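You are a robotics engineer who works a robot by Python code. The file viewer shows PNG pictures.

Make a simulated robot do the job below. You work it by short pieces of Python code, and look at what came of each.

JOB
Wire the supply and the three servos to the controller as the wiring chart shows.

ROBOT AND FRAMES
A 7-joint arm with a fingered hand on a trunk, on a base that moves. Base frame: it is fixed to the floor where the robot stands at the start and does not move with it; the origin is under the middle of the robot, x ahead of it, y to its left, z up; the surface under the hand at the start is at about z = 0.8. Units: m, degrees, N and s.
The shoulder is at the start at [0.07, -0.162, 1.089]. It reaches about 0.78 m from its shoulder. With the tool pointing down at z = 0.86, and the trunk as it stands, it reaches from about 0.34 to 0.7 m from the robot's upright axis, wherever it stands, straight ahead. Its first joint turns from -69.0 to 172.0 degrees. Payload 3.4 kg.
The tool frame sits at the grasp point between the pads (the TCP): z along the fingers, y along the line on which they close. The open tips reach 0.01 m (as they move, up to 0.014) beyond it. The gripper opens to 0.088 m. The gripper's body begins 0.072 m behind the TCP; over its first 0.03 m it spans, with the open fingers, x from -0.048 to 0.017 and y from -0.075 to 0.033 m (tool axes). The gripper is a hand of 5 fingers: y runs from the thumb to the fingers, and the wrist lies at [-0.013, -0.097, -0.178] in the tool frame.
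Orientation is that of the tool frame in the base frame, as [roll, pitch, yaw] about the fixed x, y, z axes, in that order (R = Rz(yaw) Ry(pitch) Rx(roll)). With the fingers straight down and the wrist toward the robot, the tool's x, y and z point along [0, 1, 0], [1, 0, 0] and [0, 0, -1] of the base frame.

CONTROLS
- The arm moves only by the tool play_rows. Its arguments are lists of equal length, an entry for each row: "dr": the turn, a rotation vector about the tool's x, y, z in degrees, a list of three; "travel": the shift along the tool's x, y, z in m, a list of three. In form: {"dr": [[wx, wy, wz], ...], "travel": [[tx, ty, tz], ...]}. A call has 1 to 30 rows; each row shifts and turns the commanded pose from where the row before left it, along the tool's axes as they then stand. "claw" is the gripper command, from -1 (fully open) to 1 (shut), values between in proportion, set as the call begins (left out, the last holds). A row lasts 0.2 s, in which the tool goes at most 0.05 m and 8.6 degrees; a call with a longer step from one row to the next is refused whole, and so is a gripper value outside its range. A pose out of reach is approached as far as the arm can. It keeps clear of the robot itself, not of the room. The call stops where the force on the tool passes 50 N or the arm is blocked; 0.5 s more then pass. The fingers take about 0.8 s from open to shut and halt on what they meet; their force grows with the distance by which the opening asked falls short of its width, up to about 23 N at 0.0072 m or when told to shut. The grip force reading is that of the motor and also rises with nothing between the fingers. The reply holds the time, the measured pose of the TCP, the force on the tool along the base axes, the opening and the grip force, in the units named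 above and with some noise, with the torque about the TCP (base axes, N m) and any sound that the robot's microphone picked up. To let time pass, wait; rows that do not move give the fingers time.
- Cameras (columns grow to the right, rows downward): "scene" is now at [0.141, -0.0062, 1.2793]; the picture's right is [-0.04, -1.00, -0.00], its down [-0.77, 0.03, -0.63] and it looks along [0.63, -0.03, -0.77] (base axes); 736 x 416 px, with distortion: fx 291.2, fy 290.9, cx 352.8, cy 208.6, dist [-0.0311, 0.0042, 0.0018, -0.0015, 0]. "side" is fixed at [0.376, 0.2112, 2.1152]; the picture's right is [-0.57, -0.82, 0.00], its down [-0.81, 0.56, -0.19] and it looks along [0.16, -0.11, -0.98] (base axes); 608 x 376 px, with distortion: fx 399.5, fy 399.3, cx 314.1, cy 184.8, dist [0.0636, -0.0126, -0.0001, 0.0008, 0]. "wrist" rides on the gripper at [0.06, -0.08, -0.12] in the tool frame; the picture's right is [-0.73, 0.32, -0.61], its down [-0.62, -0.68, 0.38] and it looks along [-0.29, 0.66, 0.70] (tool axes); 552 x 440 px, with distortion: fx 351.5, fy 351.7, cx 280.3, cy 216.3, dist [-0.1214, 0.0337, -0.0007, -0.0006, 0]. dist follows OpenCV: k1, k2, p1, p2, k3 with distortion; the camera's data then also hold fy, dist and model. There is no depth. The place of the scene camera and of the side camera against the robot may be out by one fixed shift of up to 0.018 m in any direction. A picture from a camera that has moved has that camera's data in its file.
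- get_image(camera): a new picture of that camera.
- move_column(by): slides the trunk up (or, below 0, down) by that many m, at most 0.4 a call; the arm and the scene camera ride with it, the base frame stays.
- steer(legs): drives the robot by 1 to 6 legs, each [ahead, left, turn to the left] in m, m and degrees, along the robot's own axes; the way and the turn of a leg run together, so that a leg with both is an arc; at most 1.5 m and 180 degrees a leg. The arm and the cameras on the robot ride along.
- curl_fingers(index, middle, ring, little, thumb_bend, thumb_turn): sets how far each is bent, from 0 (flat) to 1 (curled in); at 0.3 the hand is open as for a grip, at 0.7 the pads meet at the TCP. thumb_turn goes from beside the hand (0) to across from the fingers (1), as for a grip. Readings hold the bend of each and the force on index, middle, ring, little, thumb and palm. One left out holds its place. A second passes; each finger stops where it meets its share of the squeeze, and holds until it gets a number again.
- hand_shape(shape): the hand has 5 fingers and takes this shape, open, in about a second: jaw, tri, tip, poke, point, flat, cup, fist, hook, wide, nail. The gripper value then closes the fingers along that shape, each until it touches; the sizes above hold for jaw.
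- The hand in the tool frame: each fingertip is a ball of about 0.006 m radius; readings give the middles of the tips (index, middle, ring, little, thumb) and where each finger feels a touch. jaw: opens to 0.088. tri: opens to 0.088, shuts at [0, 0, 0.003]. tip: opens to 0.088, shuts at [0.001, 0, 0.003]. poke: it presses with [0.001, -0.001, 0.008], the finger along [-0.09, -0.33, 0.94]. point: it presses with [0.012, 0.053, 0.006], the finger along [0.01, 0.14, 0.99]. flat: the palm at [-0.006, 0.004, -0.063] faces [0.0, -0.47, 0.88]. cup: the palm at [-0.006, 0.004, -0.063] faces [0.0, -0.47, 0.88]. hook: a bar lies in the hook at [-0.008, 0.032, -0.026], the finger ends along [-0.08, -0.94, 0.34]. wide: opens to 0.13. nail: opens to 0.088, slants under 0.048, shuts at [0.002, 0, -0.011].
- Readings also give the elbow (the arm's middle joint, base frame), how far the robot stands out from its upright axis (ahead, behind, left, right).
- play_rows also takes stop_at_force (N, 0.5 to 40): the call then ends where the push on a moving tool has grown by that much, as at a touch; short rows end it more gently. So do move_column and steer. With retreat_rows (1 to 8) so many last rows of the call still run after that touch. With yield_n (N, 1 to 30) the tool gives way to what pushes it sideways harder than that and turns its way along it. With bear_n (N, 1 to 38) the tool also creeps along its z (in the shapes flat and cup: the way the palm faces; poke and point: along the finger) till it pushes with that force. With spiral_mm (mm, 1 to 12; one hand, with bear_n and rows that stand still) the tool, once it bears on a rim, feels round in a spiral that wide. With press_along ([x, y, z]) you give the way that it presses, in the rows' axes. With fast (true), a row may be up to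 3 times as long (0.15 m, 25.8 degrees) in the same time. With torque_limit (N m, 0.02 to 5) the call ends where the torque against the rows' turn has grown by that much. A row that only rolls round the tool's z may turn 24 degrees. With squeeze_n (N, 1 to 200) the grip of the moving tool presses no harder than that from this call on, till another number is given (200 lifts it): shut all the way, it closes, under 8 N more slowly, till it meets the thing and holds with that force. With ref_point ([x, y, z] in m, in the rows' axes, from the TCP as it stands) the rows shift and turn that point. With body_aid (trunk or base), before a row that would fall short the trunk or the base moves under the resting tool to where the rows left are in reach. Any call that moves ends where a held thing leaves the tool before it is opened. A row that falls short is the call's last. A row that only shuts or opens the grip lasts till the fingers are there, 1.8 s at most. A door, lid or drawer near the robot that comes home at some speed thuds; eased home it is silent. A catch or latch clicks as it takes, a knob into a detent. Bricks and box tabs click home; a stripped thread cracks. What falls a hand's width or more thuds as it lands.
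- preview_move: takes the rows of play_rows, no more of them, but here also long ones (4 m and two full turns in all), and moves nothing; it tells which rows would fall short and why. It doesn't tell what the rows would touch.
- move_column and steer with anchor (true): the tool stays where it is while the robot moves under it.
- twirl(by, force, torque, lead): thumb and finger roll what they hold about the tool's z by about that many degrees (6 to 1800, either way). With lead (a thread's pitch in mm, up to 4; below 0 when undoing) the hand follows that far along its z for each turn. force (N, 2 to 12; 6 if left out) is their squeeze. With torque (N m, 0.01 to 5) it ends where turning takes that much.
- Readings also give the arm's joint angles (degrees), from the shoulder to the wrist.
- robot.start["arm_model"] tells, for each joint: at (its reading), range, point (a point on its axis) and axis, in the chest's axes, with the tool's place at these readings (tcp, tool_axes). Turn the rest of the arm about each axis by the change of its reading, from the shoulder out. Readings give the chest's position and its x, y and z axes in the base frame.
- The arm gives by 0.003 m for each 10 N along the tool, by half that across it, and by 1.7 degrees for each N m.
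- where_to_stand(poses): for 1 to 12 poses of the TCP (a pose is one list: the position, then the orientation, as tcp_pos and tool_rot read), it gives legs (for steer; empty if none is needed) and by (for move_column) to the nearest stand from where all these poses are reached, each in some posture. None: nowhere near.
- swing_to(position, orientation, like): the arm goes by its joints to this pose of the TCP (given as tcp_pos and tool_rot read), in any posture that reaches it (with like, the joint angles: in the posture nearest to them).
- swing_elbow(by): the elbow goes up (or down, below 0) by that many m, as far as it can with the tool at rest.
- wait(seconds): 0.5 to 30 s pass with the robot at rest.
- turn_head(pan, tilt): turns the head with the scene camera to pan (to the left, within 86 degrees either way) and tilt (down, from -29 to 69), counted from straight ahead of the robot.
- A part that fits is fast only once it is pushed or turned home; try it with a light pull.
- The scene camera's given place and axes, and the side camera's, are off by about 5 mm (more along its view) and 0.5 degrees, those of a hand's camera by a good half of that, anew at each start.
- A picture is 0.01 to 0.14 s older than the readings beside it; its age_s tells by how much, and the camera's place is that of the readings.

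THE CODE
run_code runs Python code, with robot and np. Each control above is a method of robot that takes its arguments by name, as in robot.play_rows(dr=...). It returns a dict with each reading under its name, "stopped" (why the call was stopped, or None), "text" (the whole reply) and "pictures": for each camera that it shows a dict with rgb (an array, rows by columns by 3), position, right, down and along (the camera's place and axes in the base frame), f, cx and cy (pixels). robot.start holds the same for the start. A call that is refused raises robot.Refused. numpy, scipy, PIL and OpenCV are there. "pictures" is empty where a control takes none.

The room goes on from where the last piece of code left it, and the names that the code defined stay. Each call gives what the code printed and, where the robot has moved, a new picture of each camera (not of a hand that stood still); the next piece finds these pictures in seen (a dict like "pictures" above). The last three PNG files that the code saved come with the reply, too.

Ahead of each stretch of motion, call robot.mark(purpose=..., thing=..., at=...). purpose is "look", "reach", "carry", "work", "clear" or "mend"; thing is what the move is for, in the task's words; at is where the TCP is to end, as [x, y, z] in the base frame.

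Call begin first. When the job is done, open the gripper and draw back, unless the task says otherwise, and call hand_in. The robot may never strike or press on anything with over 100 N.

Request:
begin()

```text
The code runs in /workdir/runs/start0.
clock: 0.0
tcp_pos: [0.5166, -0.1838, 1.0872]
tool_rot: [-180.0, -0.1, 90.0]
wrist_force: [0.5, -0.3, 0.2]
wrist_torque: [-0.01, 0.0, 0.02]
width: 0.0873
finger_force: 0.1
shape: jaw
bend: [0.3, 0.3, 0.3, 0.3, 0.3, 0.97]
finger forces: [0.0, 0.0, 0.1, 0.0, 0.0, 0.0]
fingertips: [[0.0047, 0.0492, 0.0025], [-0.0086, 0.0503, 0.0034], [-0.0232, 0.0502, -0.0008], [-0.0359, 0.0474, -0.0163], [-0.0001, -0.0506, 0.0013]]
joint angles: [121.5, 51.9, -96.2, 105.5, 83.8, -80.8, 54.2]
elbow: [0.2537, -0.3875, 1.1966]
trunk travel left (down, up): [-0.575, 0.365]
robot x, y, heading: [0.0022, 0.0012, 0.2]
stands out: [0.58, 0.261, 0.261, 0.456]
chest position: [0.0008, -0.002, 1.0887]
chest axes: [[1.0, 0.0, -0.0007], [0.0, 1.0, 0.0018], [0.0007, -0.0018, 1.0]]
head pan, tilt: [-2.4, 50.6]
at 0 s; pictures: scene, wrist, side
```

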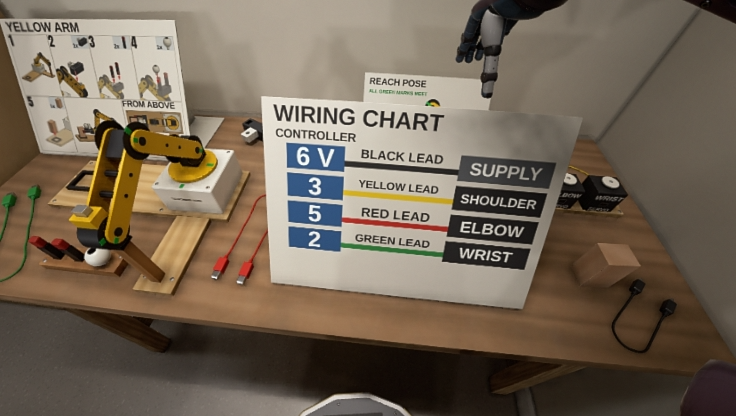

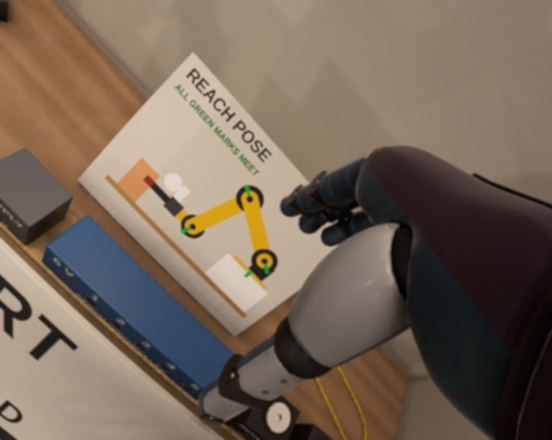

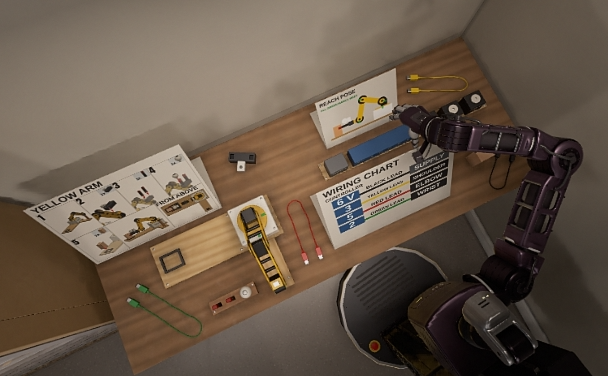

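```python
import cv2, json
from PIL import Image
print(robot.start.keys())
for k,v in robot.start['pictures'].items():
    print(k,{a:(b if a!='rgb' else b.shape) for a,b in v.items()})
print(robot.start['arm_model'])
def save(img,name,scale=2,crop=None):
    if crop is not None:
        x0,y0,x1,y1=crop; img=img[y0:y1,x0:x1]
    im=cv2.resize(img,None,fx=scale,fy=scale,interpolation=cv2.INTER_CUBIC)
    Image.fromarray(im).save(name)
P=robot.start['pictures']
save(P['side']['rgb'],'a.png',5,(290,40,560,260))
save(P['scene']['rgb'],'b.png',2)
save(P['side']['rgb'],'c.png',4,(20,130,350,376))
```

```text
dict_keys(['stopped', 'text', 'clock', 'tcp_pos', 'tool_rot', 'wrist_force', 'wrist_torque', 'width', 'finger_force', 'shape', 'bend', 'finger forces', 'fingertips', 'joint angles', 'elbow', 'trunk travel left (down, up)', 'robot x, y, heading', 'stands out', 'chest position', 'chest axes', 'head pan, tilt', 'pictures', 'arm_model'])
scene {'position': array([ 0.141 , -0.0062,  1.2793]), 'right': array([-0.0425, -0.9991, -0.0018]), 'down': array([-0.7722,  0.034 , -0.6345]), 'along': array([ 0.634 , -0.0256, -0.7729]), 'f': 291.2, 'cx': 352.8, 'cy': 208.6, 'fy': 290.9, 'dist': array([-0.0311,  0.0042,  0.0018, -0.0015,  0.    ]), 'model': 'radial', 'age_s': 0.116, 'rgb': (416, 736, 3)}
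wrist {'position': array([ 0.4364, -0.125 ,  1.2069]), 'right': array([ 0.3233, -0.7271,  0.6057]), 'down': array([-0.6819, -0.6227, -0.3836]), 'along': array([ 0.6561, -0.2889, -0.6971]), 'f': 351.5, 'cx': 280.3, 'cy': 216.3, 'fy': 351.7, 'dist': array([-0.1214,  0.0337, -0.0007, -0.0006,  0.    ]), 'model': 'radial', 'age_s': 0.122, 'rgb': (440, 552, 3)}
side {'position': array([0.376 , 0.2112, 2.1152]), 'right': array([-0.5684, -0.8227,  0.    ]), 'down': array([-0.8073,  0.5578, -0.1925]), 'along': array([ 0.1584, -0.1094, -0.9813]), 'f': 399.5, 'cx': 314.1, 'cy': 184.8, 'fy': 399.3, 'dist': array([ 0.0636, -0.0126, -0.0001,  0.0008,  0.    ]), 'model': 'radial', 'age_s': 0.102, 'rgb': (376, 608, 3)}
{'at': [121.48, 51.91, -96.17, 105.45, 83.83, -80.84, 54.2], 'range': [[-66.0, 170.0], [-23.0, 147.0], [-147.0, 147.0], [2.0, 144.0], [-164.0, 164.0], [-81.0, 81.0], [-172.0, 172.0]], 'point': [[0.0692, -0.0931, 0.0002], [0.0692, -0.1597, 0.0003], [0.118, -0.2326, 0.0304], [0.2523, -0.3852, 0.1094], [0.3188, -0.3352, 0.139], [0.4177, -0.193, 0.1778], [0.4508, -0.1931, 0.1339]], 'axis': [[0.0, -1.0, 0.0018], [0.5228, -0.0015, -0.8524], [0.5258, -0.7865, 0.3239], [-0.4477, 0.0679, 0.8916], [0.557, 0.8012, 0.2186], [0.6473, -0.5838, 0.4901], [0.6023, -0.0022, -0.7982]], 'slides': [False, False, False, False, False, False, False], 'tcp': [0.5147, -0.1808, 0.0], 'tool_axes': [[0.0002, 1.0, -0.0027], [1.0, -0.0002, 0.0006], [0.0006, -0.0027, -1.0]]}
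at 0 s; pictures: a.png, b.png, c.png
```

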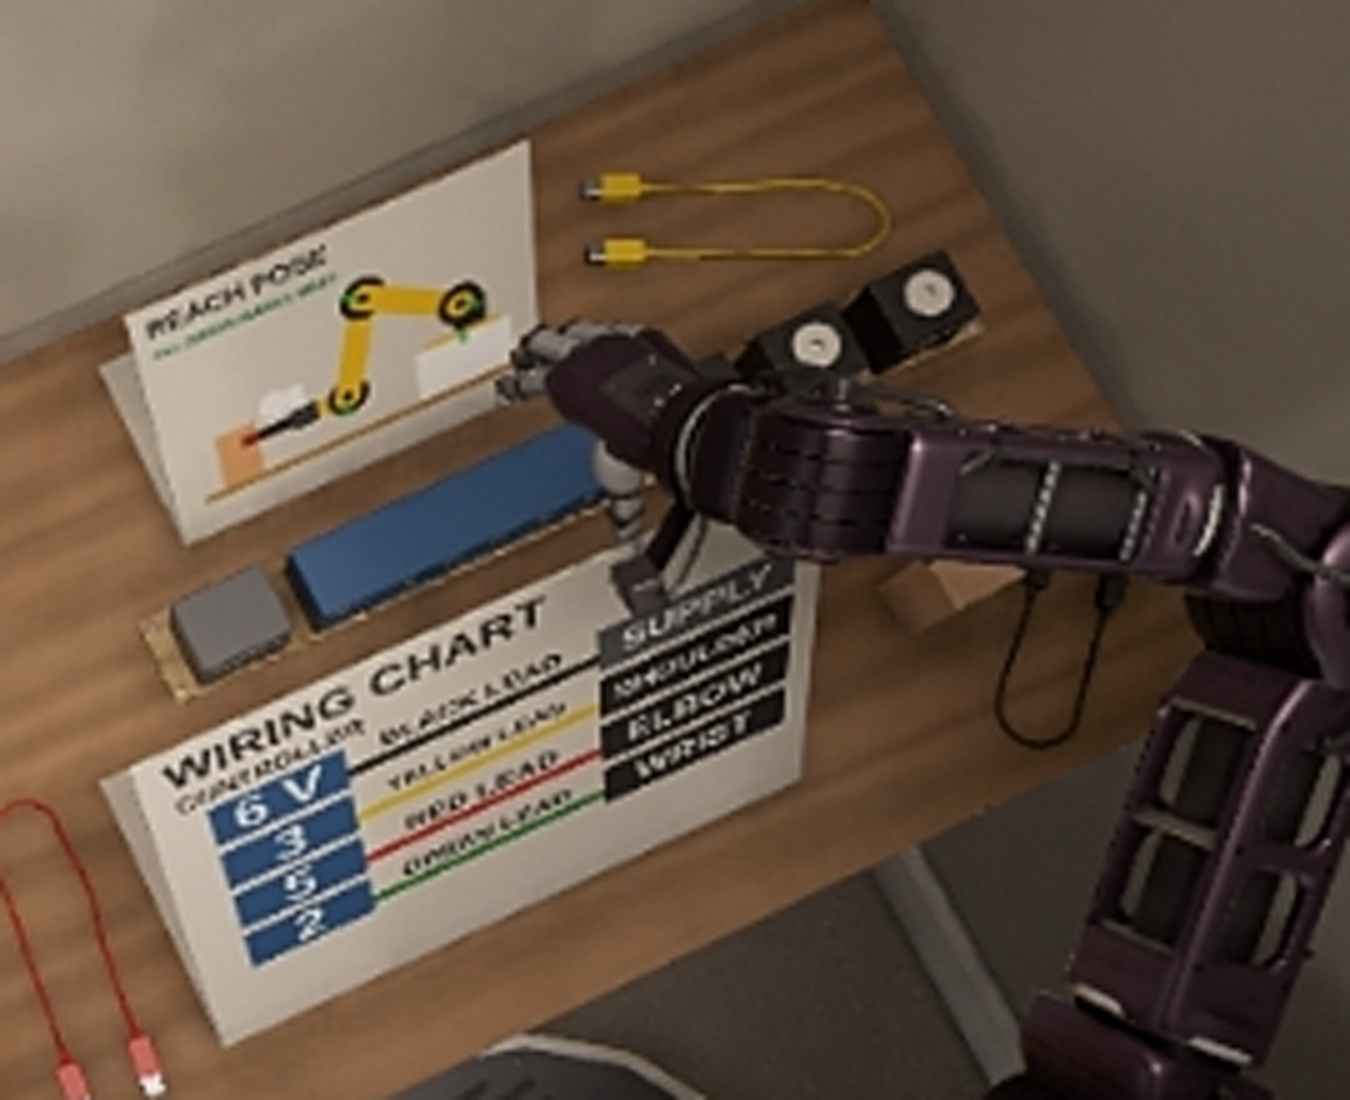

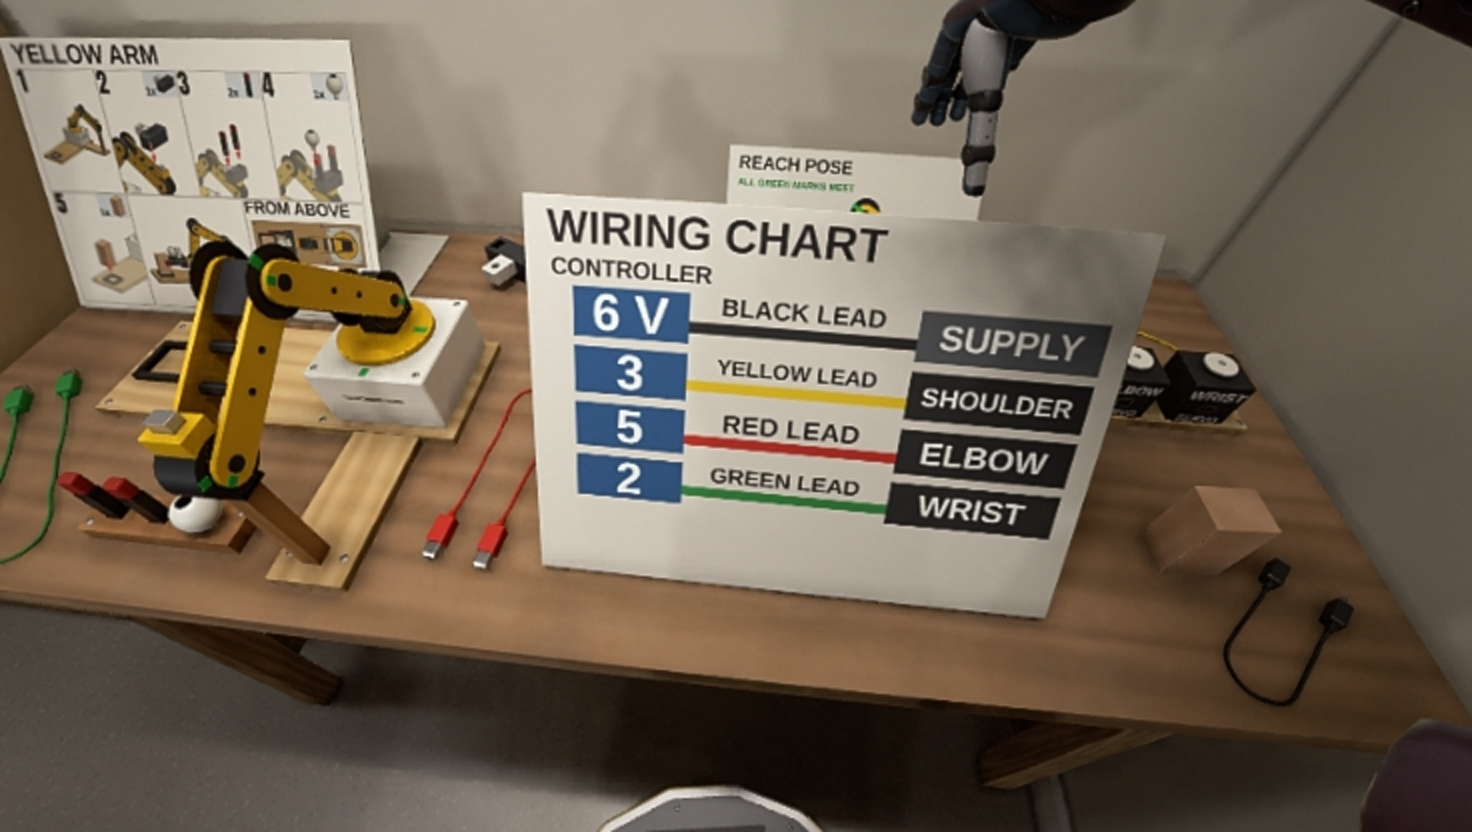

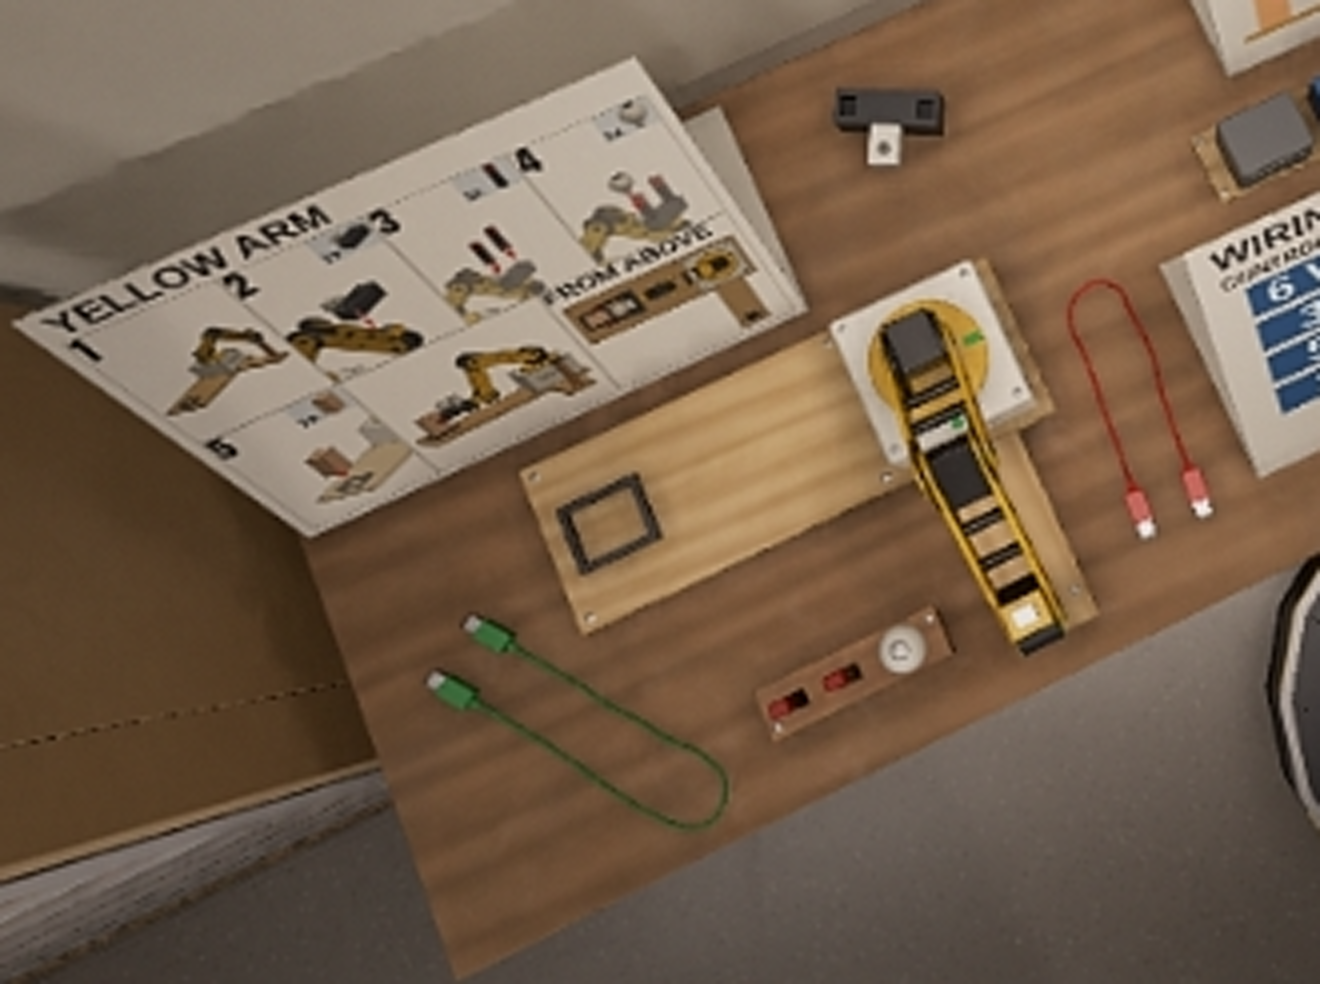

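```python
from scipy.spatial.transform import Rotation as Rot
from scipy.optimize import least_squares
np.set_printoptions(precision=4,suppress=True,linewidth=160)
def Kof(c): return np.array([[c['f'],0,c['cx']],[0,c.get('fy',c['f']),c['cy']],[0,0,1.]])
def Rof(c): return np.array([c['right'],c['down'],c['along']]).T
def ray(c,u,v):
    p=cv2.undistortPointsIter(np.array([[[u,v]]],float),Kof(c),np.array(c['dist'],float),None,None,(3,50,1e-10))[0,0]
    d=Rof(c)@np.array([p[0],p[1],1.]); return np.array(c['position'],float),d/np.linalg.norm(d)
def onz(c,u,v,z):
    o,d=ray(c,u,v); return o+d*(z-o[2])/d[2]
def onplane(c,u,v,p0,n):
    o,d=ray(c,u,v); return o+d*np.dot(np.array(p0)-o,n)/np.dot(d,n)
def proj(c,X):
    X=np.atleast_2d(np.array(X,float)); Xc=(X-c['position'])@Rof(c)
    p,_=cv2.projectPoints(Xc,np.zeros(3),np.zeros(3),Kof(c),np.array(c['dist'],float)); return p[:,0]
def tri(*obs):
    A=np.zeros((3,3));b=np.zeros(3);rs=[]
    for c,u,v in obs:
        o,d=ray(c,u,v);M=np.eye(3)-np.outer(d,d);A+=M;b+=M@o;rs.append((o,d))
    X=np.linalg.solve(A,b)
    return X,[round(float(np.linalg.norm(np.cross(X-o,d))),4) for o,d in rs]
S=P['side'];C=P['scene'];W=P['wrist']
def sa(u,v): return (S,290+(u+.5)/5-.5,40+(v+.5)/5-.5)
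def sc(u,v): return (S,20+(u+.5)/4-.5,130+(v+.5)/4-.5)
def cb(u,v): return (C,(u+.5)/2-.5,(v+.5)/2-.5)
print('chart BL',tri(sa(226,1046),cb(543,566)))
print('chart BR',tri(sa(802,780),cb(1046,618)))
print('chart TL',tri(sa(133,767),cb(523,193)))
print('chart TR',onz(*cb(1164,235),1.03))
print('chart back L',onz(*sa(100,783),0.8))
print('red plug1',tri(sc(1146,528),cb(431,550)))
print('red plug2',tri(sc(1203,508),cb(482,562)))
print('board corner',tri(sc(1098,612),cb(346,588)))
print('green1',tri(sc(490,634),cb(68,384)),tri(sc(455,692),cb(18,402)))
print('wrist servo horn',tri(sa(930,292),cb(1220,362)))
print('elbow servo horn',tri(sa(817,345),cb(1136,358)))
print('reach TL',tri(sa(125,316),cb(730,146),(W,193,52)))
print('ctrl back left',tri(sa(287,555),(W,88,215)))
print('ctrl front left',tri(sa(322,620),(W,44,251)))
print('reach BL',tri(sa(187,546),(W,79,180)))
for n,p in dict(yel1=(620,186),yel2=(622,252),yelU=(888,220),blk1=(1036,578),blk2=(1108,592),blkU=(1045,745),boardFL=(180,700),boardBL=(140,625),boardFR=(985,332)).items(): print(n,onz(*sa(*p),0.8))
```

```text
chart BL (array([0.3752, 0.1301, 0.7929]), [0.001, 0.001])
chart BR (array([ 0.301 , -0.2835,  0.8159]), [0.0049, 0.0049])
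chart TL (array([0.5229, 0.104 , 1.0684]), [0.0015, 0.0015])
chart TR [ 0.513  -0.3755  1.03  ]
chart back L [0.5649 0.099  0.8   ]
red plug1 (array([0.3933, 0.2313, 0.7986]), [0.0026, 0.0026])
red plug2 (array([0.3806, 0.184 , 0.7957]), [0.002, 0.002])
board corner (array([0.3611, 0.2996, 0.795 ]), [0.0021, 0.0021])
green1 (array([0.6175, 0.7005, 0.8061]), [0.0058, 0.0058]) (array([0.5949, 0.7446, 0.8037]), [0.0061, 0.0061])
wrist servo horn (array([ 0.5117, -0.5183,  0.888 ]), [0.0022, 0.0022])
elbow servo horn (array([ 0.5249, -0.4411,  0.8828]), [0.0031, 0.0031])
reach TL (array([ 0.7624, -0.0576,  0.9772]), [0.0043, 0.006, 0.0096])
ctrl back left (array([ 0.6111, -0.0833,  0.8359]), [0.0055, 0.0055])
ctrl front left (array([ 0.5583, -0.0765,  0.8347]), [0.0088, 0.0088])
reach BL (array([ 0.6639, -0.0412,  0.7869]), [0.0065, 0.0065])
yel1 [ 0.7078 -0.4424  0.8   ]
yel2 [ 0.6677 -0.414   0.8   ]
yelU [ 0.581 -0.578  0.8  ]
blk1 [ 0.323  -0.4976  0.8   ]
blk2 [ 0.2886 -0.53    0.8   ]
blkU [ 0.2313 -0.4295  0.8   ]
boardFL [0.581  0.0226 0.8   ]
boardBL [0.639  0.0152 0.8   ]
boardFR [ 0.4785 -0.5804  0.8   ]
at 0 s; pictures: none, as the robot has not moved
```

```python
def stack(cam,n=6):
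    ims=[];
    for i in range(n):
        r=robot.get_image(camera=cam); c=r['pictures'][cam]; ims.append(c['rgb'].astype(np.float32))
    c=dict(c); c['rgb']=np.clip(np.mean(ims,0),0,255).astype(np.uint8); return c
W=stack('wrist');C=stack('scene');S=stack('side')
def gam(img,g=0.6): return (255*(img/255.)**g).astype(np.uint8)
save(gam(W['rgb'],0.7),'a.png',4,(0,130,340,440))
save(gam(C['rgb']),'b.png',6,(530,140,720,370))
save(gam(S['rgb'],0.8),'c.png',7,(300,60,500,220))
print(robot.get_image(camera='side')['text'])
```

```text
taken
at 0 s; pictures: a.png, b.png, c.png
```

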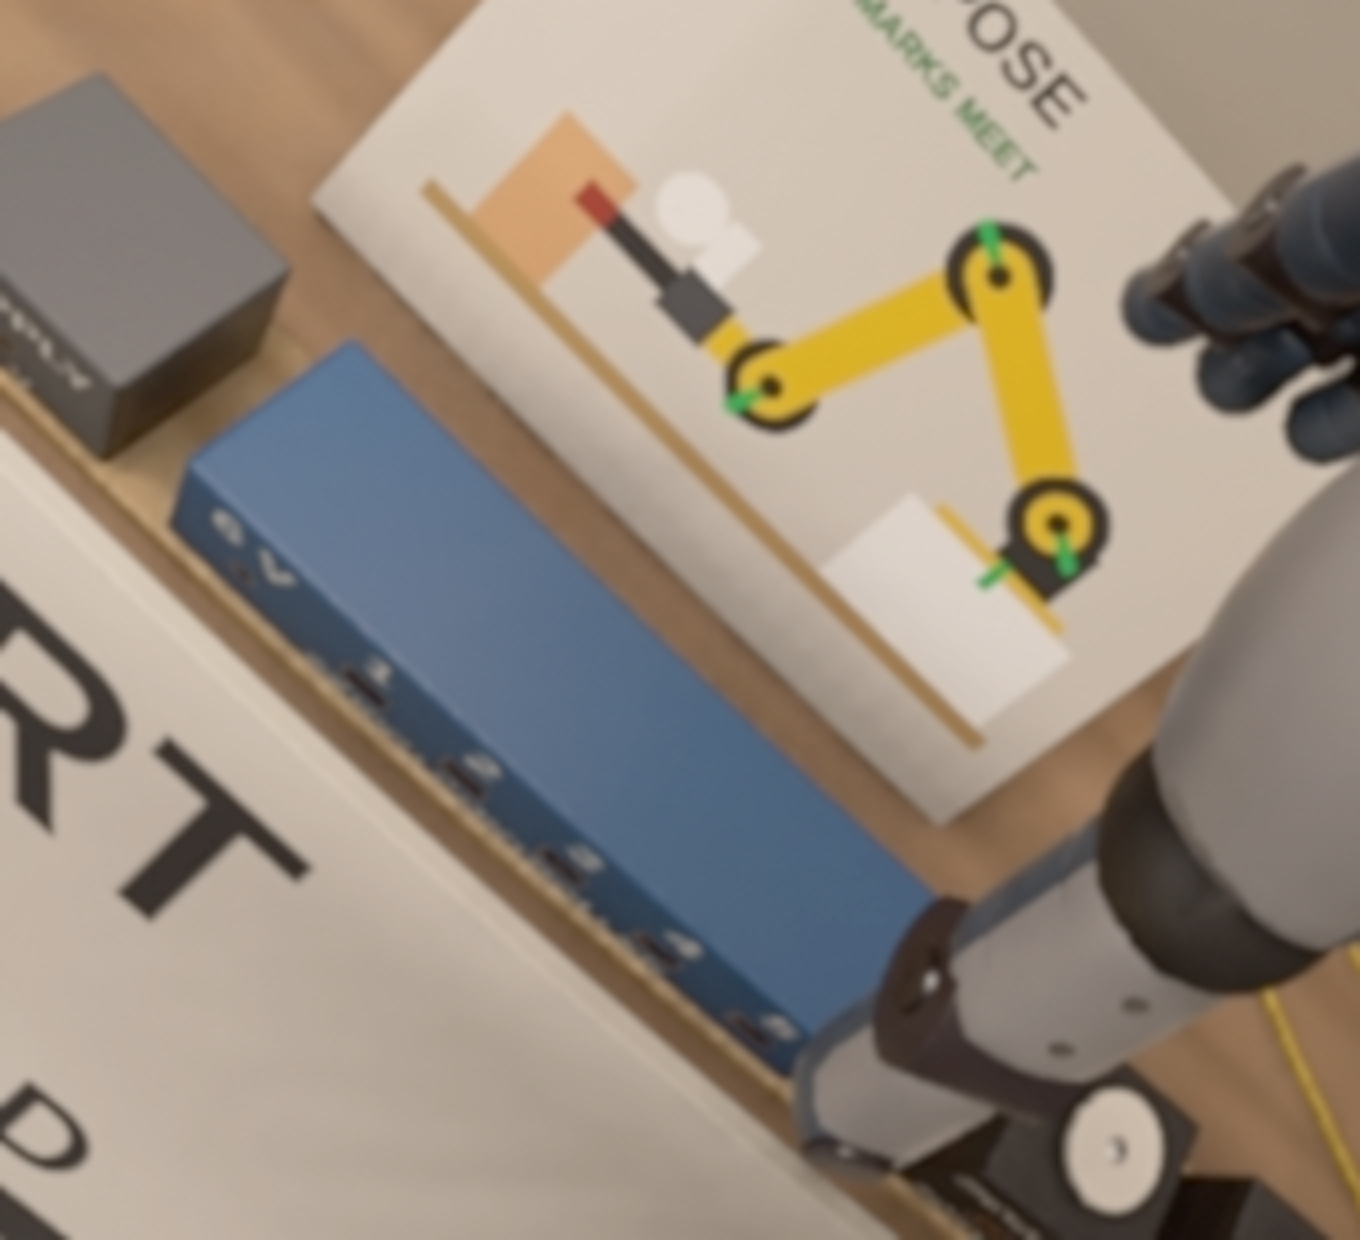

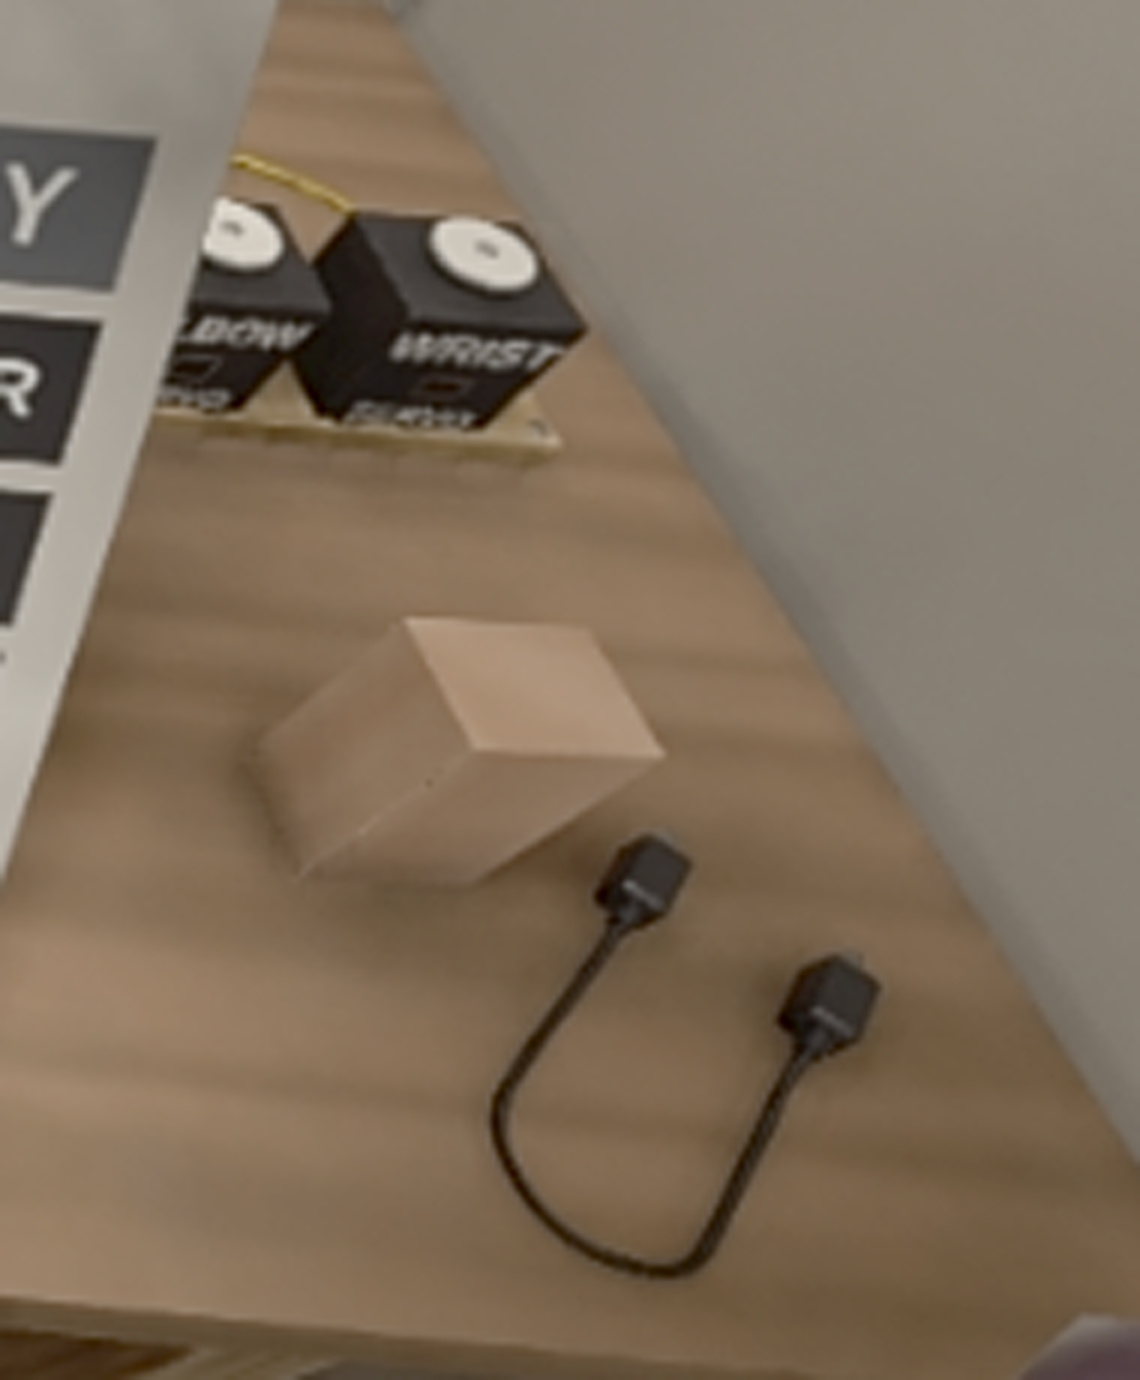

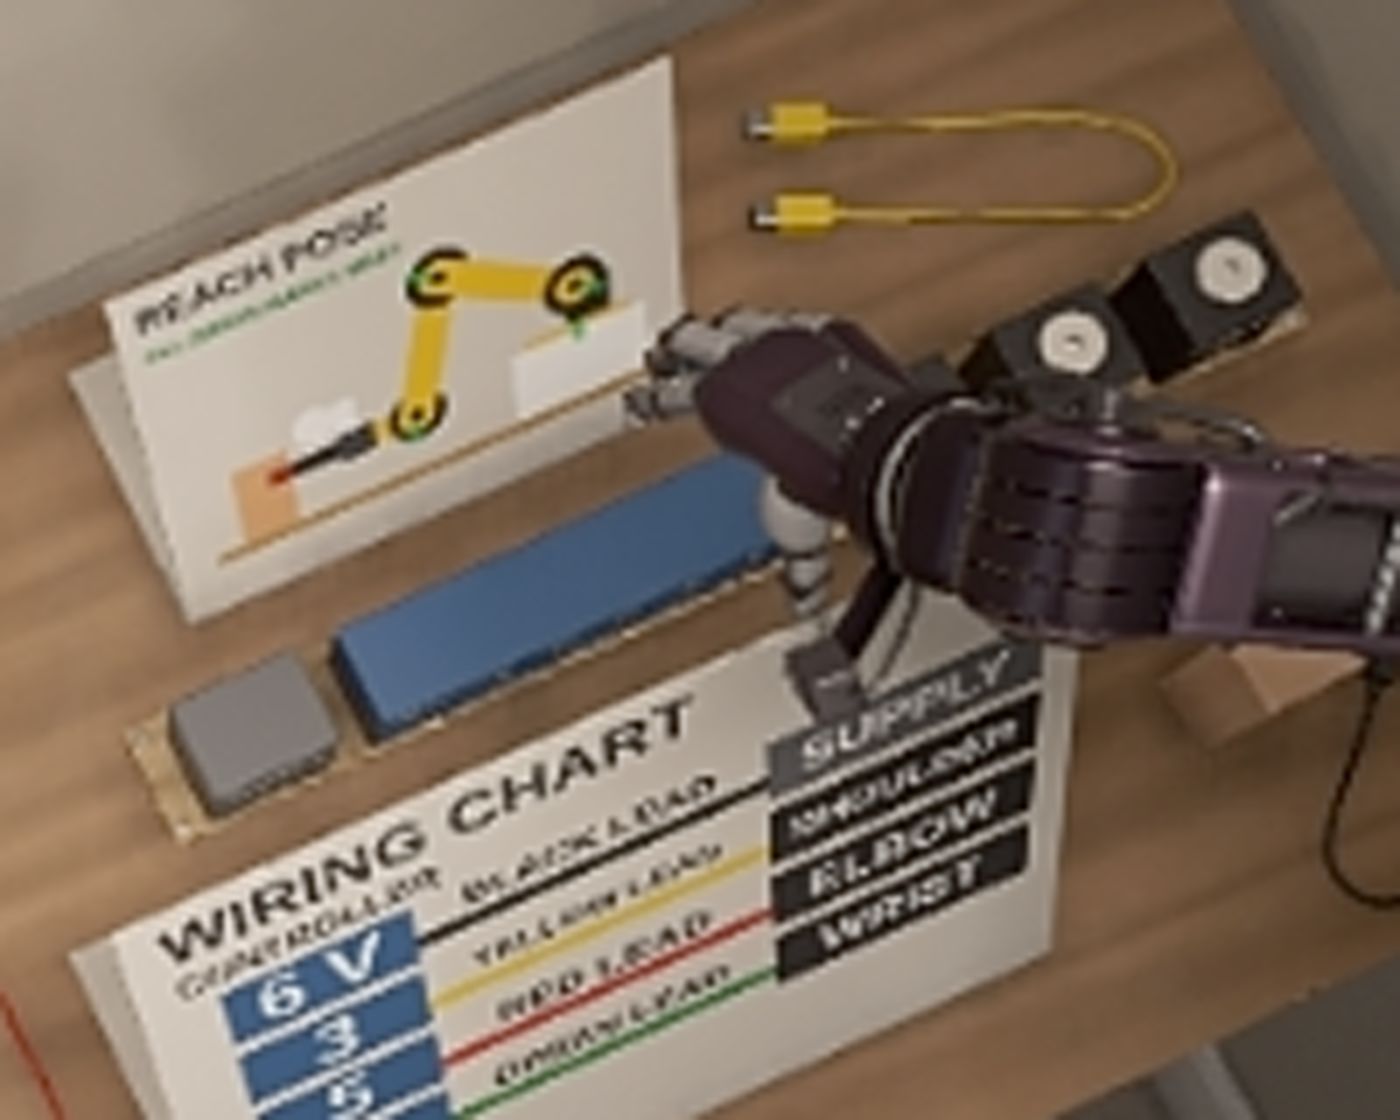

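```python
a=onz(*sa(180,700),0.8);b=onz(*sa(985,332),0.8)
ang=np.arctan2(*(b-a)[[1,0]])+np.pi/2; print(np.degrees(ang))
N=np.array([np.cos(ang),np.sin(ang),0]);L=np.array([-np.sin(ang),np.cos(ang),0]);Z=np.array([0,0,1.])
RT=np.array([N,L,Z]).T
def T(p): return np.array(p)@RT      # base -> table (n, l, z)
def B(p): return np.array(p)@RT.T
def ortho(c,z,n0,n1,l0,l1,res,grid=0.05,g=0.8):
    ns=np.arange(n1,n0,-res);ls=np.arange(l1,l0,-res)
    LL,NN=np.meshgrid(ls,ns);X=B(np.stack([NN,LL,np.full_like(NN,z)],-1).reshape(-1,3))
    p=proj(c,X).reshape(len(ns),len(ls),2).astype(np.float32)
    im=cv2.remap(gam(c['rgb'],g),p[...,0],p[...,1],cv2.INTER_CUBIC)
    if grid:
        ov=im.copy()
        for v in np.arange(np.ceil(n0/grid)*grid,n1,grid):
            y=int(round((n1-v)/res));cv2.line(ov,(0,y),(im.shape[1],y),(0,255,255),1);cv2.putText(im,'%.3g'%round(v,4),(2,y-2),0,0.4,(255,255,0),1)
        for v in np.arange(np.ceil(l0/grid)*grid,l1,grid):
            x=int(round((l1-v)/res));cv2.line(ov,(x,0),(x,im.shape[0]),(0,255,255),1);cv2.putText(im,'%.3g'%round(v,4),(x+2,12),0,0.4,(255,255,0),1)
        im=cv2.addWeighted(im,0.75,ov,0.25,0)
    return im
Image.fromarray(ortho(S,0.795,0.1,0.95,-0.65,1.0,0.0011,0.1)).save('a.png')
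print(T([0.5229,0.104,1.068]),T([0.3752,0.1301,0.7929]))
```

```text
-9.644265038297586
[0.4981 0.1901 1.068 ] [0.3481 0.1911 0.7929]
at 0 s; pictures: a.png
```

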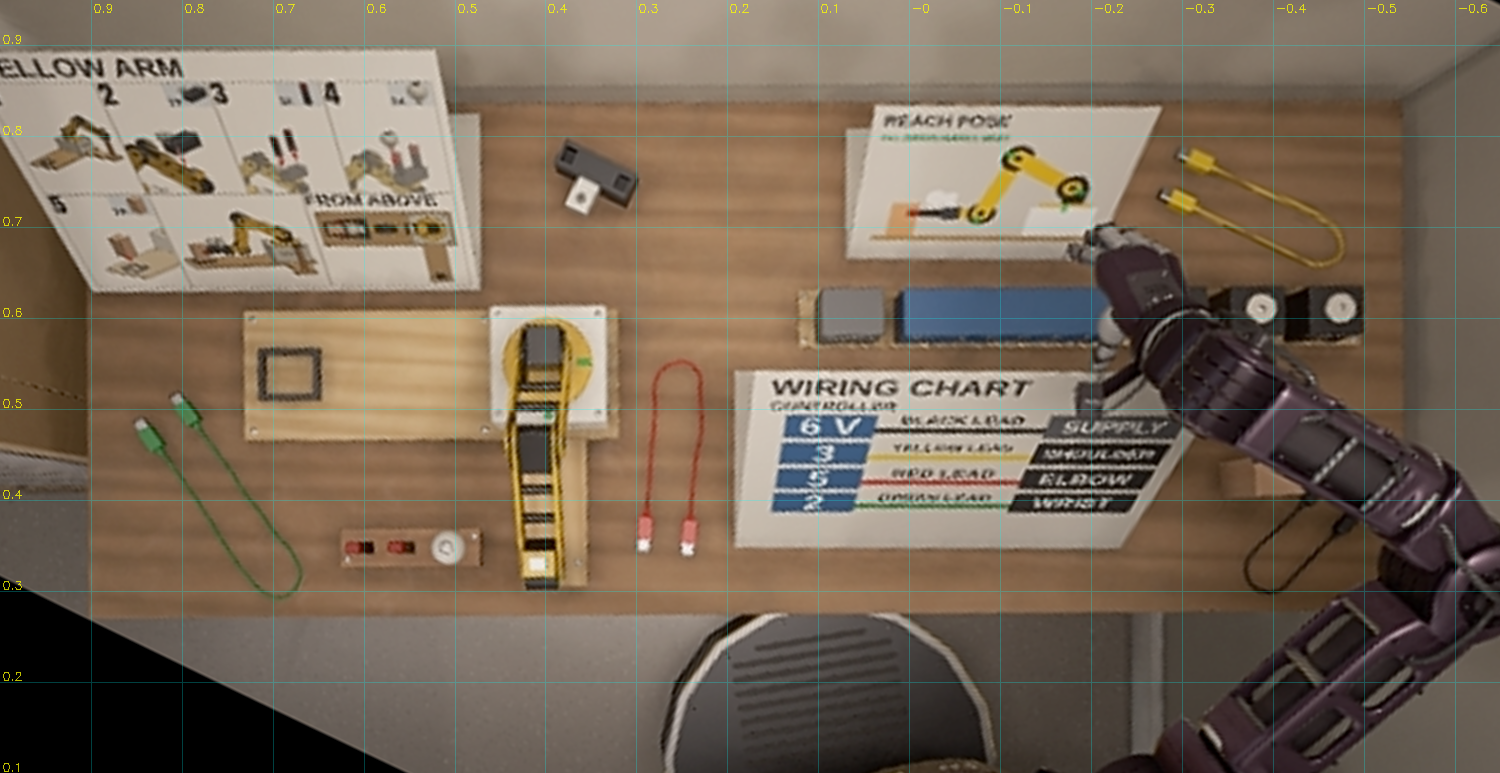

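```python
AM=robot.start['arm_model']
q0=np.array(AM['at']);JP=np.array(AM['point']);JA=np.array(AM['axis']);JA/=np.linalg.norm(JA,axis=1)[:,None]
JR=np.array(AM['range']);TCP0=np.array(AM['tcp']);TR0=np.array(AM['tool_axes']).T
def fk(q):
    R=np.eye(3);t=np.zeros(3);pts=[]
    for i in range(7):
        pts.append(R@JP[i]+t)
        Ri=Rot.from_rotvec(JA[i]*np.radians(q[i]-q0[i])).as_matrix()
        t=t+R@(JP[i]-Ri@JP[i]);R=R@Ri
    return R@TCP0+t,R@TR0,np.array(pts)
def rpy(R): return Rot.from_matrix(R).as_euler('xyz',degrees=True)
def Rm(e): return Rot.from_euler('xyz',e,degrees=True).as_matrix()
st=robot.start
def chest(s=None):
    s=s or st; return np.array(s['chest position']),np.array(s['chest axes']).T
def ik(p,R,ch,qi):
    cp,cR=ch;pl=cR.T@(np.array(p)-cp);Rl=cR.T@R
    def f(q):
        a,b,_=fk(q);return np.r_[(a-pl)*100,Rot.from_matrix(b@Rl.T).as_rotvec()*20,(q-qi)*2e-4]
    r=least_squares(f,np.clip(qi,JR[:,0]+.1,JR[:,1]-.1),bounds=(JR[:,0],JR[:,1]))
    return r.x,np.linalg.norm(r.fun[:6])
def iks(p,R,ch,n=30,seed=0):
    rng=np.random.default_rng(seed);out=[]
    for i in range(n):
        q,e=ik(p,R,ch,rng.uniform(JR[:,0],JR[:,1]))
        if e<0.05: out.append(q)
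    return out
def pts_w(q,ch): return fk(q)[2]@ch[1].T+ch[0]
def cur(): return np.array(st['tcp_pos']),Rm(st['tool_rot'])
def rows_for(way,start=None,vmax=0.04,wmax=7.0):
    p,R=start or cur();dr=[];tr=[]
    for w in way:
        p1,R1=np.array(w[0],float),w[1];v=w[2] if len(w)>2 else vmax
        rv=Rot.from_matrix(R.T@R1).as_rotvec()
        n=int(max(1,np.ceil(np.linalg.norm(p1-p)/v-1e-9),np.ceil(np.degrees(np.linalg.norm(rv))/wmax)))
        d=(p1-p)/n;dR=Rot.from_rotvec(rv/n).as_matrix()
        for i in range(n):
            tr.append((R.T@d).tolist());dr.append(np.degrees(rv/n).tolist());R=R@dR
        p=p1
    return dr,tr
def show(r):
    print('t',r['clock'],'stop',r['stopped'],'| tcpT',T(r['tcp_pos']),'rot',r['tool_rot'],'F',T(r['wrist_force']).round(1),'w',r['width'],'ff',r['finger forces'],'q',r['joint angles'],'elbT',T(r['elbow']).round(3))
def upd(r):
    global st; st=r; show(r); return r
def toolR(y,z):
    z=np.array(z,float);z/=np.linalg.norm(z);y=np.array(y,float);y=y-z*(y@z);y/=np.linalg.norm(y);return np.array([np.cross(y,z),y,z]).T
print(fk(q0)[0]+chest()[0],np.linalg.norm(np.diff(JP,axis=0),axis=1))
print('TL',tri(sa(133,767),cb(523,193)),'TR on plane',T(onplane(*cb(1164,235),B([0.498,0,0]),N)))
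print('BL',T(onz(*cb(543,566),0.795)),'BR',T(onz(*cb(1046,618),0.795)),'TL',T(onplane(*cb(523,193),B([0.498,0,0]),N)))
for uv in [(0,432),(880,1225)]:
    print('wrist top edge',T(onz(W,(uv[0]+.5)/4-.5,130+(uv[1]+.5)/4-.5,1.062)))
Rg=toolR(B([0.866,0,-0.5]),B([-0.5,0,-0.866]))
for dz in (0.2,0.3):
    ch=(chest()[0]+[0,0,dz],chest()[1])
    for q in iks(B([0.485,-0.02,1.04]),Rg,ch,12): print(dz,q.round(0),T(pts_w(q,ch)[3]))
```

```text
[ 0.5155 -0.1828  1.0887] [0.0666 0.0927 0.2181 0.0883 0.1775 0.055 ]
TL (array([0.5229, 0.104 , 1.0684]), [0.0015, 0.0015]) TR on plane [ 0.498  -0.2345  1.0711]
BL [0.3465 0.1911 0.795 ] BR [ 0.3525 -0.2456  0.795 ] TL [0.498  0.1917 1.0678]
wrist top edge [ 0.4838 -0.0097  1.062 ]
wrist top edge [ 0.4843 -0.1231  1.062 ]
0.2 [  88.   38.  -96.  100. -100.   81. -107.] [ 0.3812 -0.2695  1.275 ]
0.2 [  88.   38.  -96.  100. -100.   81. -107.] [ 0.3812 -0.2695  1.275 ]
0.2 [ 101.   35. -116.  100.  -91.   68. -106.] [ 0.3838 -0.2564  1.3299]
0.2 [ 107.   32. -124.  100.  -86.   62. -106.] [ 0.3834 -0.2461  1.3523]
0.2 [ 88.  38. -96. 100.  80. -81.  73.] [ 0.3812 -0.2695  1.275 ]
0.2 [ 88.  38. -96. 100.  80. -81.  73.] [ 0.3812 -0.2695  1.275 ]
0.3 [  66.   35.  -83.   93. -117.   81. -112.] [ 0.3644 -0.2601  1.2809]
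0.3 [  66.   35.  -83.   93. -117.   81. -112.] [ 0.3644 -0.2601  1.2809]
0.3 [  88.   32. -117.   93. -101.   60. -105.] [ 0.3909 -0.2419  1.3665]
0.3 [  93.   30. -125.   93.  -97.   55. -104.] [ 0.3948 -0.2314  1.3853]
0.3 [ 66.  35. -83.  93.  63. -81.  68.] [ 0.3645 -0.2601  1.2809]
at 0 s; pictures: none, as the robot has not moved
```

```python
robot.mark(purpose="reach",thing="wiring chart",at=B([0.478,-0.022,1.04]).tolist())
r=upd(robot.move_column(by=0.28,anchor=True)); print(r['text'])
C1=stack('scene');S1=stack('side');W1=stack('wrist')
save(gam(C1['rgb'],0.8),'a.png',2)
```

```text
t 4.6 stop None | tcpT [ 0.54   -0.0948  1.0868] rot [-179.9, -0.1, 90.0] F [-0.5 -0.1 -0.2] w 0.0873 ff [0.0, 0.0, 0.0, 0.0, 0.0, 0.1] q [89.5, 53.8, -110.6, 112.9, 42.7, -57.2, 78.1] elbT [ 0.336 -0.343  1.357]
clock: 4.6
tcp_pos: [0.5165, -0.1839, 1.0868]
tool_rot: [-179.9, -0.1, 90.0]
wrist_force: [-0.5, 0.0, -0.2]
wrist_torque: [-0.02, 0.0, 0.01]
width: 0.0873
finger_force: 0.2
shape: jaw
bend: [0.3, 0.3, 0.3, 0.3, 0.3, 0.97]
finger forces: [0.0, 0.0, 0.0, 0.0, 0.0, 0.1]
fingertips: [[0.0047, 0.0492, 0.0025], [-0.0086, 0.0503, 0.0034], [-0.0232, 0.0502, -0.0008], [-0.0359, 0.0474, -0.0163], [-0.0001, -0.0506, 0.0013]]
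joint angles: [89.5, 53.8, -110.6, 112.9, 42.7, -57.2, 78.1]
elbow: [0.2737, -0.3942, 1.3567]
trunk travel left (down, up): [-0.855, 0.085]
robot x, y, heading: [0.0022, 0.0012, 0.2]
stands out: [0.58, 0.261, 0.261, 0.468]
chest position: [0.0017, -0.0023, 1.3678]
chest axes: [[1.0, 0.0, -0.0008], [0.0, 1.0, 0.0018], [0.0008, -0.0018, 1.0]]
head pan, tilt: [-2.4, 50.6]
at 5 s; pictures: scene, wrist, side, a.png
```

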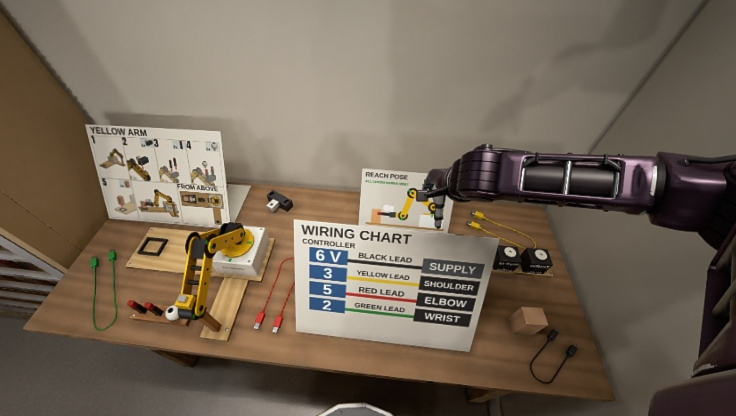

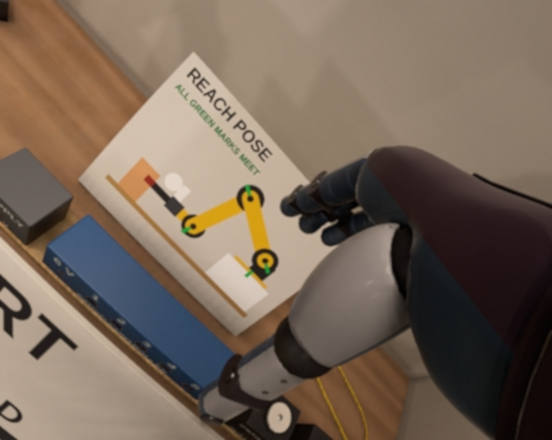

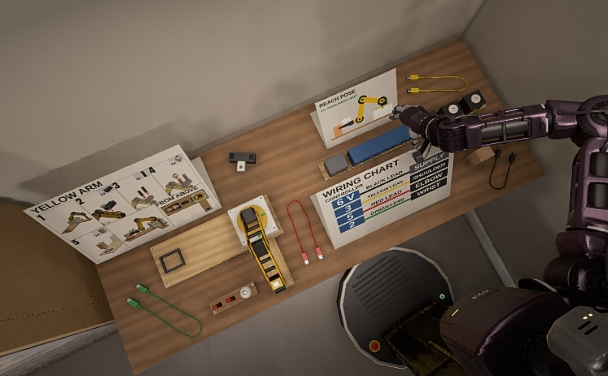

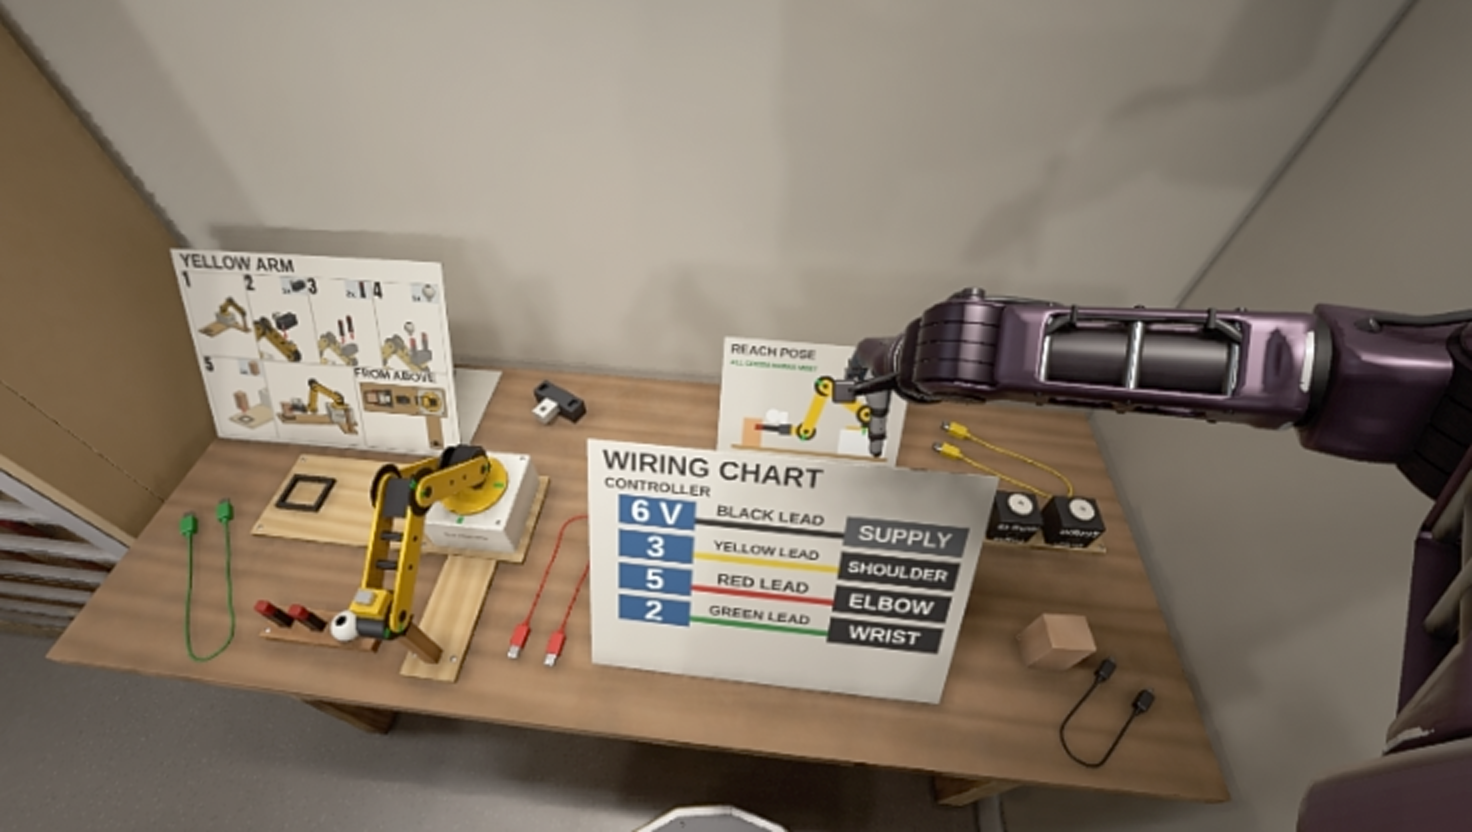

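```python
def go(way,vmax=0.04,wmax=7.0,start=None,hold=0,**kw):
    dr,tr=rows_for(way,start,vmax,wmax)
    dr+= [[0,0,0]]*hold; tr+=[[0,0,0]]*hold
    r=None
    for i in range(0,len(dr),30):
        r=robot.play_rows(dr=dr[i:i+30],travel=tr[i:i+30],**kw); upd(r)
        if r['stopped']: break
    return r
def prev(way,start=None,vmax=0.2,wmax=40):
    dr,tr=rows_for(way,start,vmax,wmax); r=robot.preview_move(dr=dr,travel=tr); print(r['text']); return r
Rg=toolR(B([0.885,0,-0.465]),B([-0.465,0,-0.885]))
prev([(B([0.505,-0.015,1.097]),Rg),(B([0.475,-0.015,1.04]),Rg),(B([0.36,-0.015,1.04]),Rg)])
r=go([(B([0.505,-0.015,1.097]),Rg)],claw=-0.6)
W2=stack('wrist');save(gam(W2['rgb'],0.8),'a.png',2.5)
```

```text
every row is in reach
fingertips at the last pose, as now bent (base frame): [[0.394, -0.077, 1.016], [0.392, -0.091, 1.015], [0.391, -0.105, 1.017], [0.395, -0.119, 1.033], [0.307, -0.067, 1.063]]
t 6.7 stop None | tcpT [ 0.505  -0.0133  1.0977] rot [-152.5, 0.3, 80.3] F [ 0.5  0.4 -0.3] w 0.0703 ff [0.0, 0.1, 0.0, 0.1, 0.1, 0.1] q [89.9, 34.1, -106.0, 94.8, 79.0, -71.3, 73.4] elbT [ 0.389 -0.252  1.374]
at 7 s; pictures: scene, wrist, side, a.png
```

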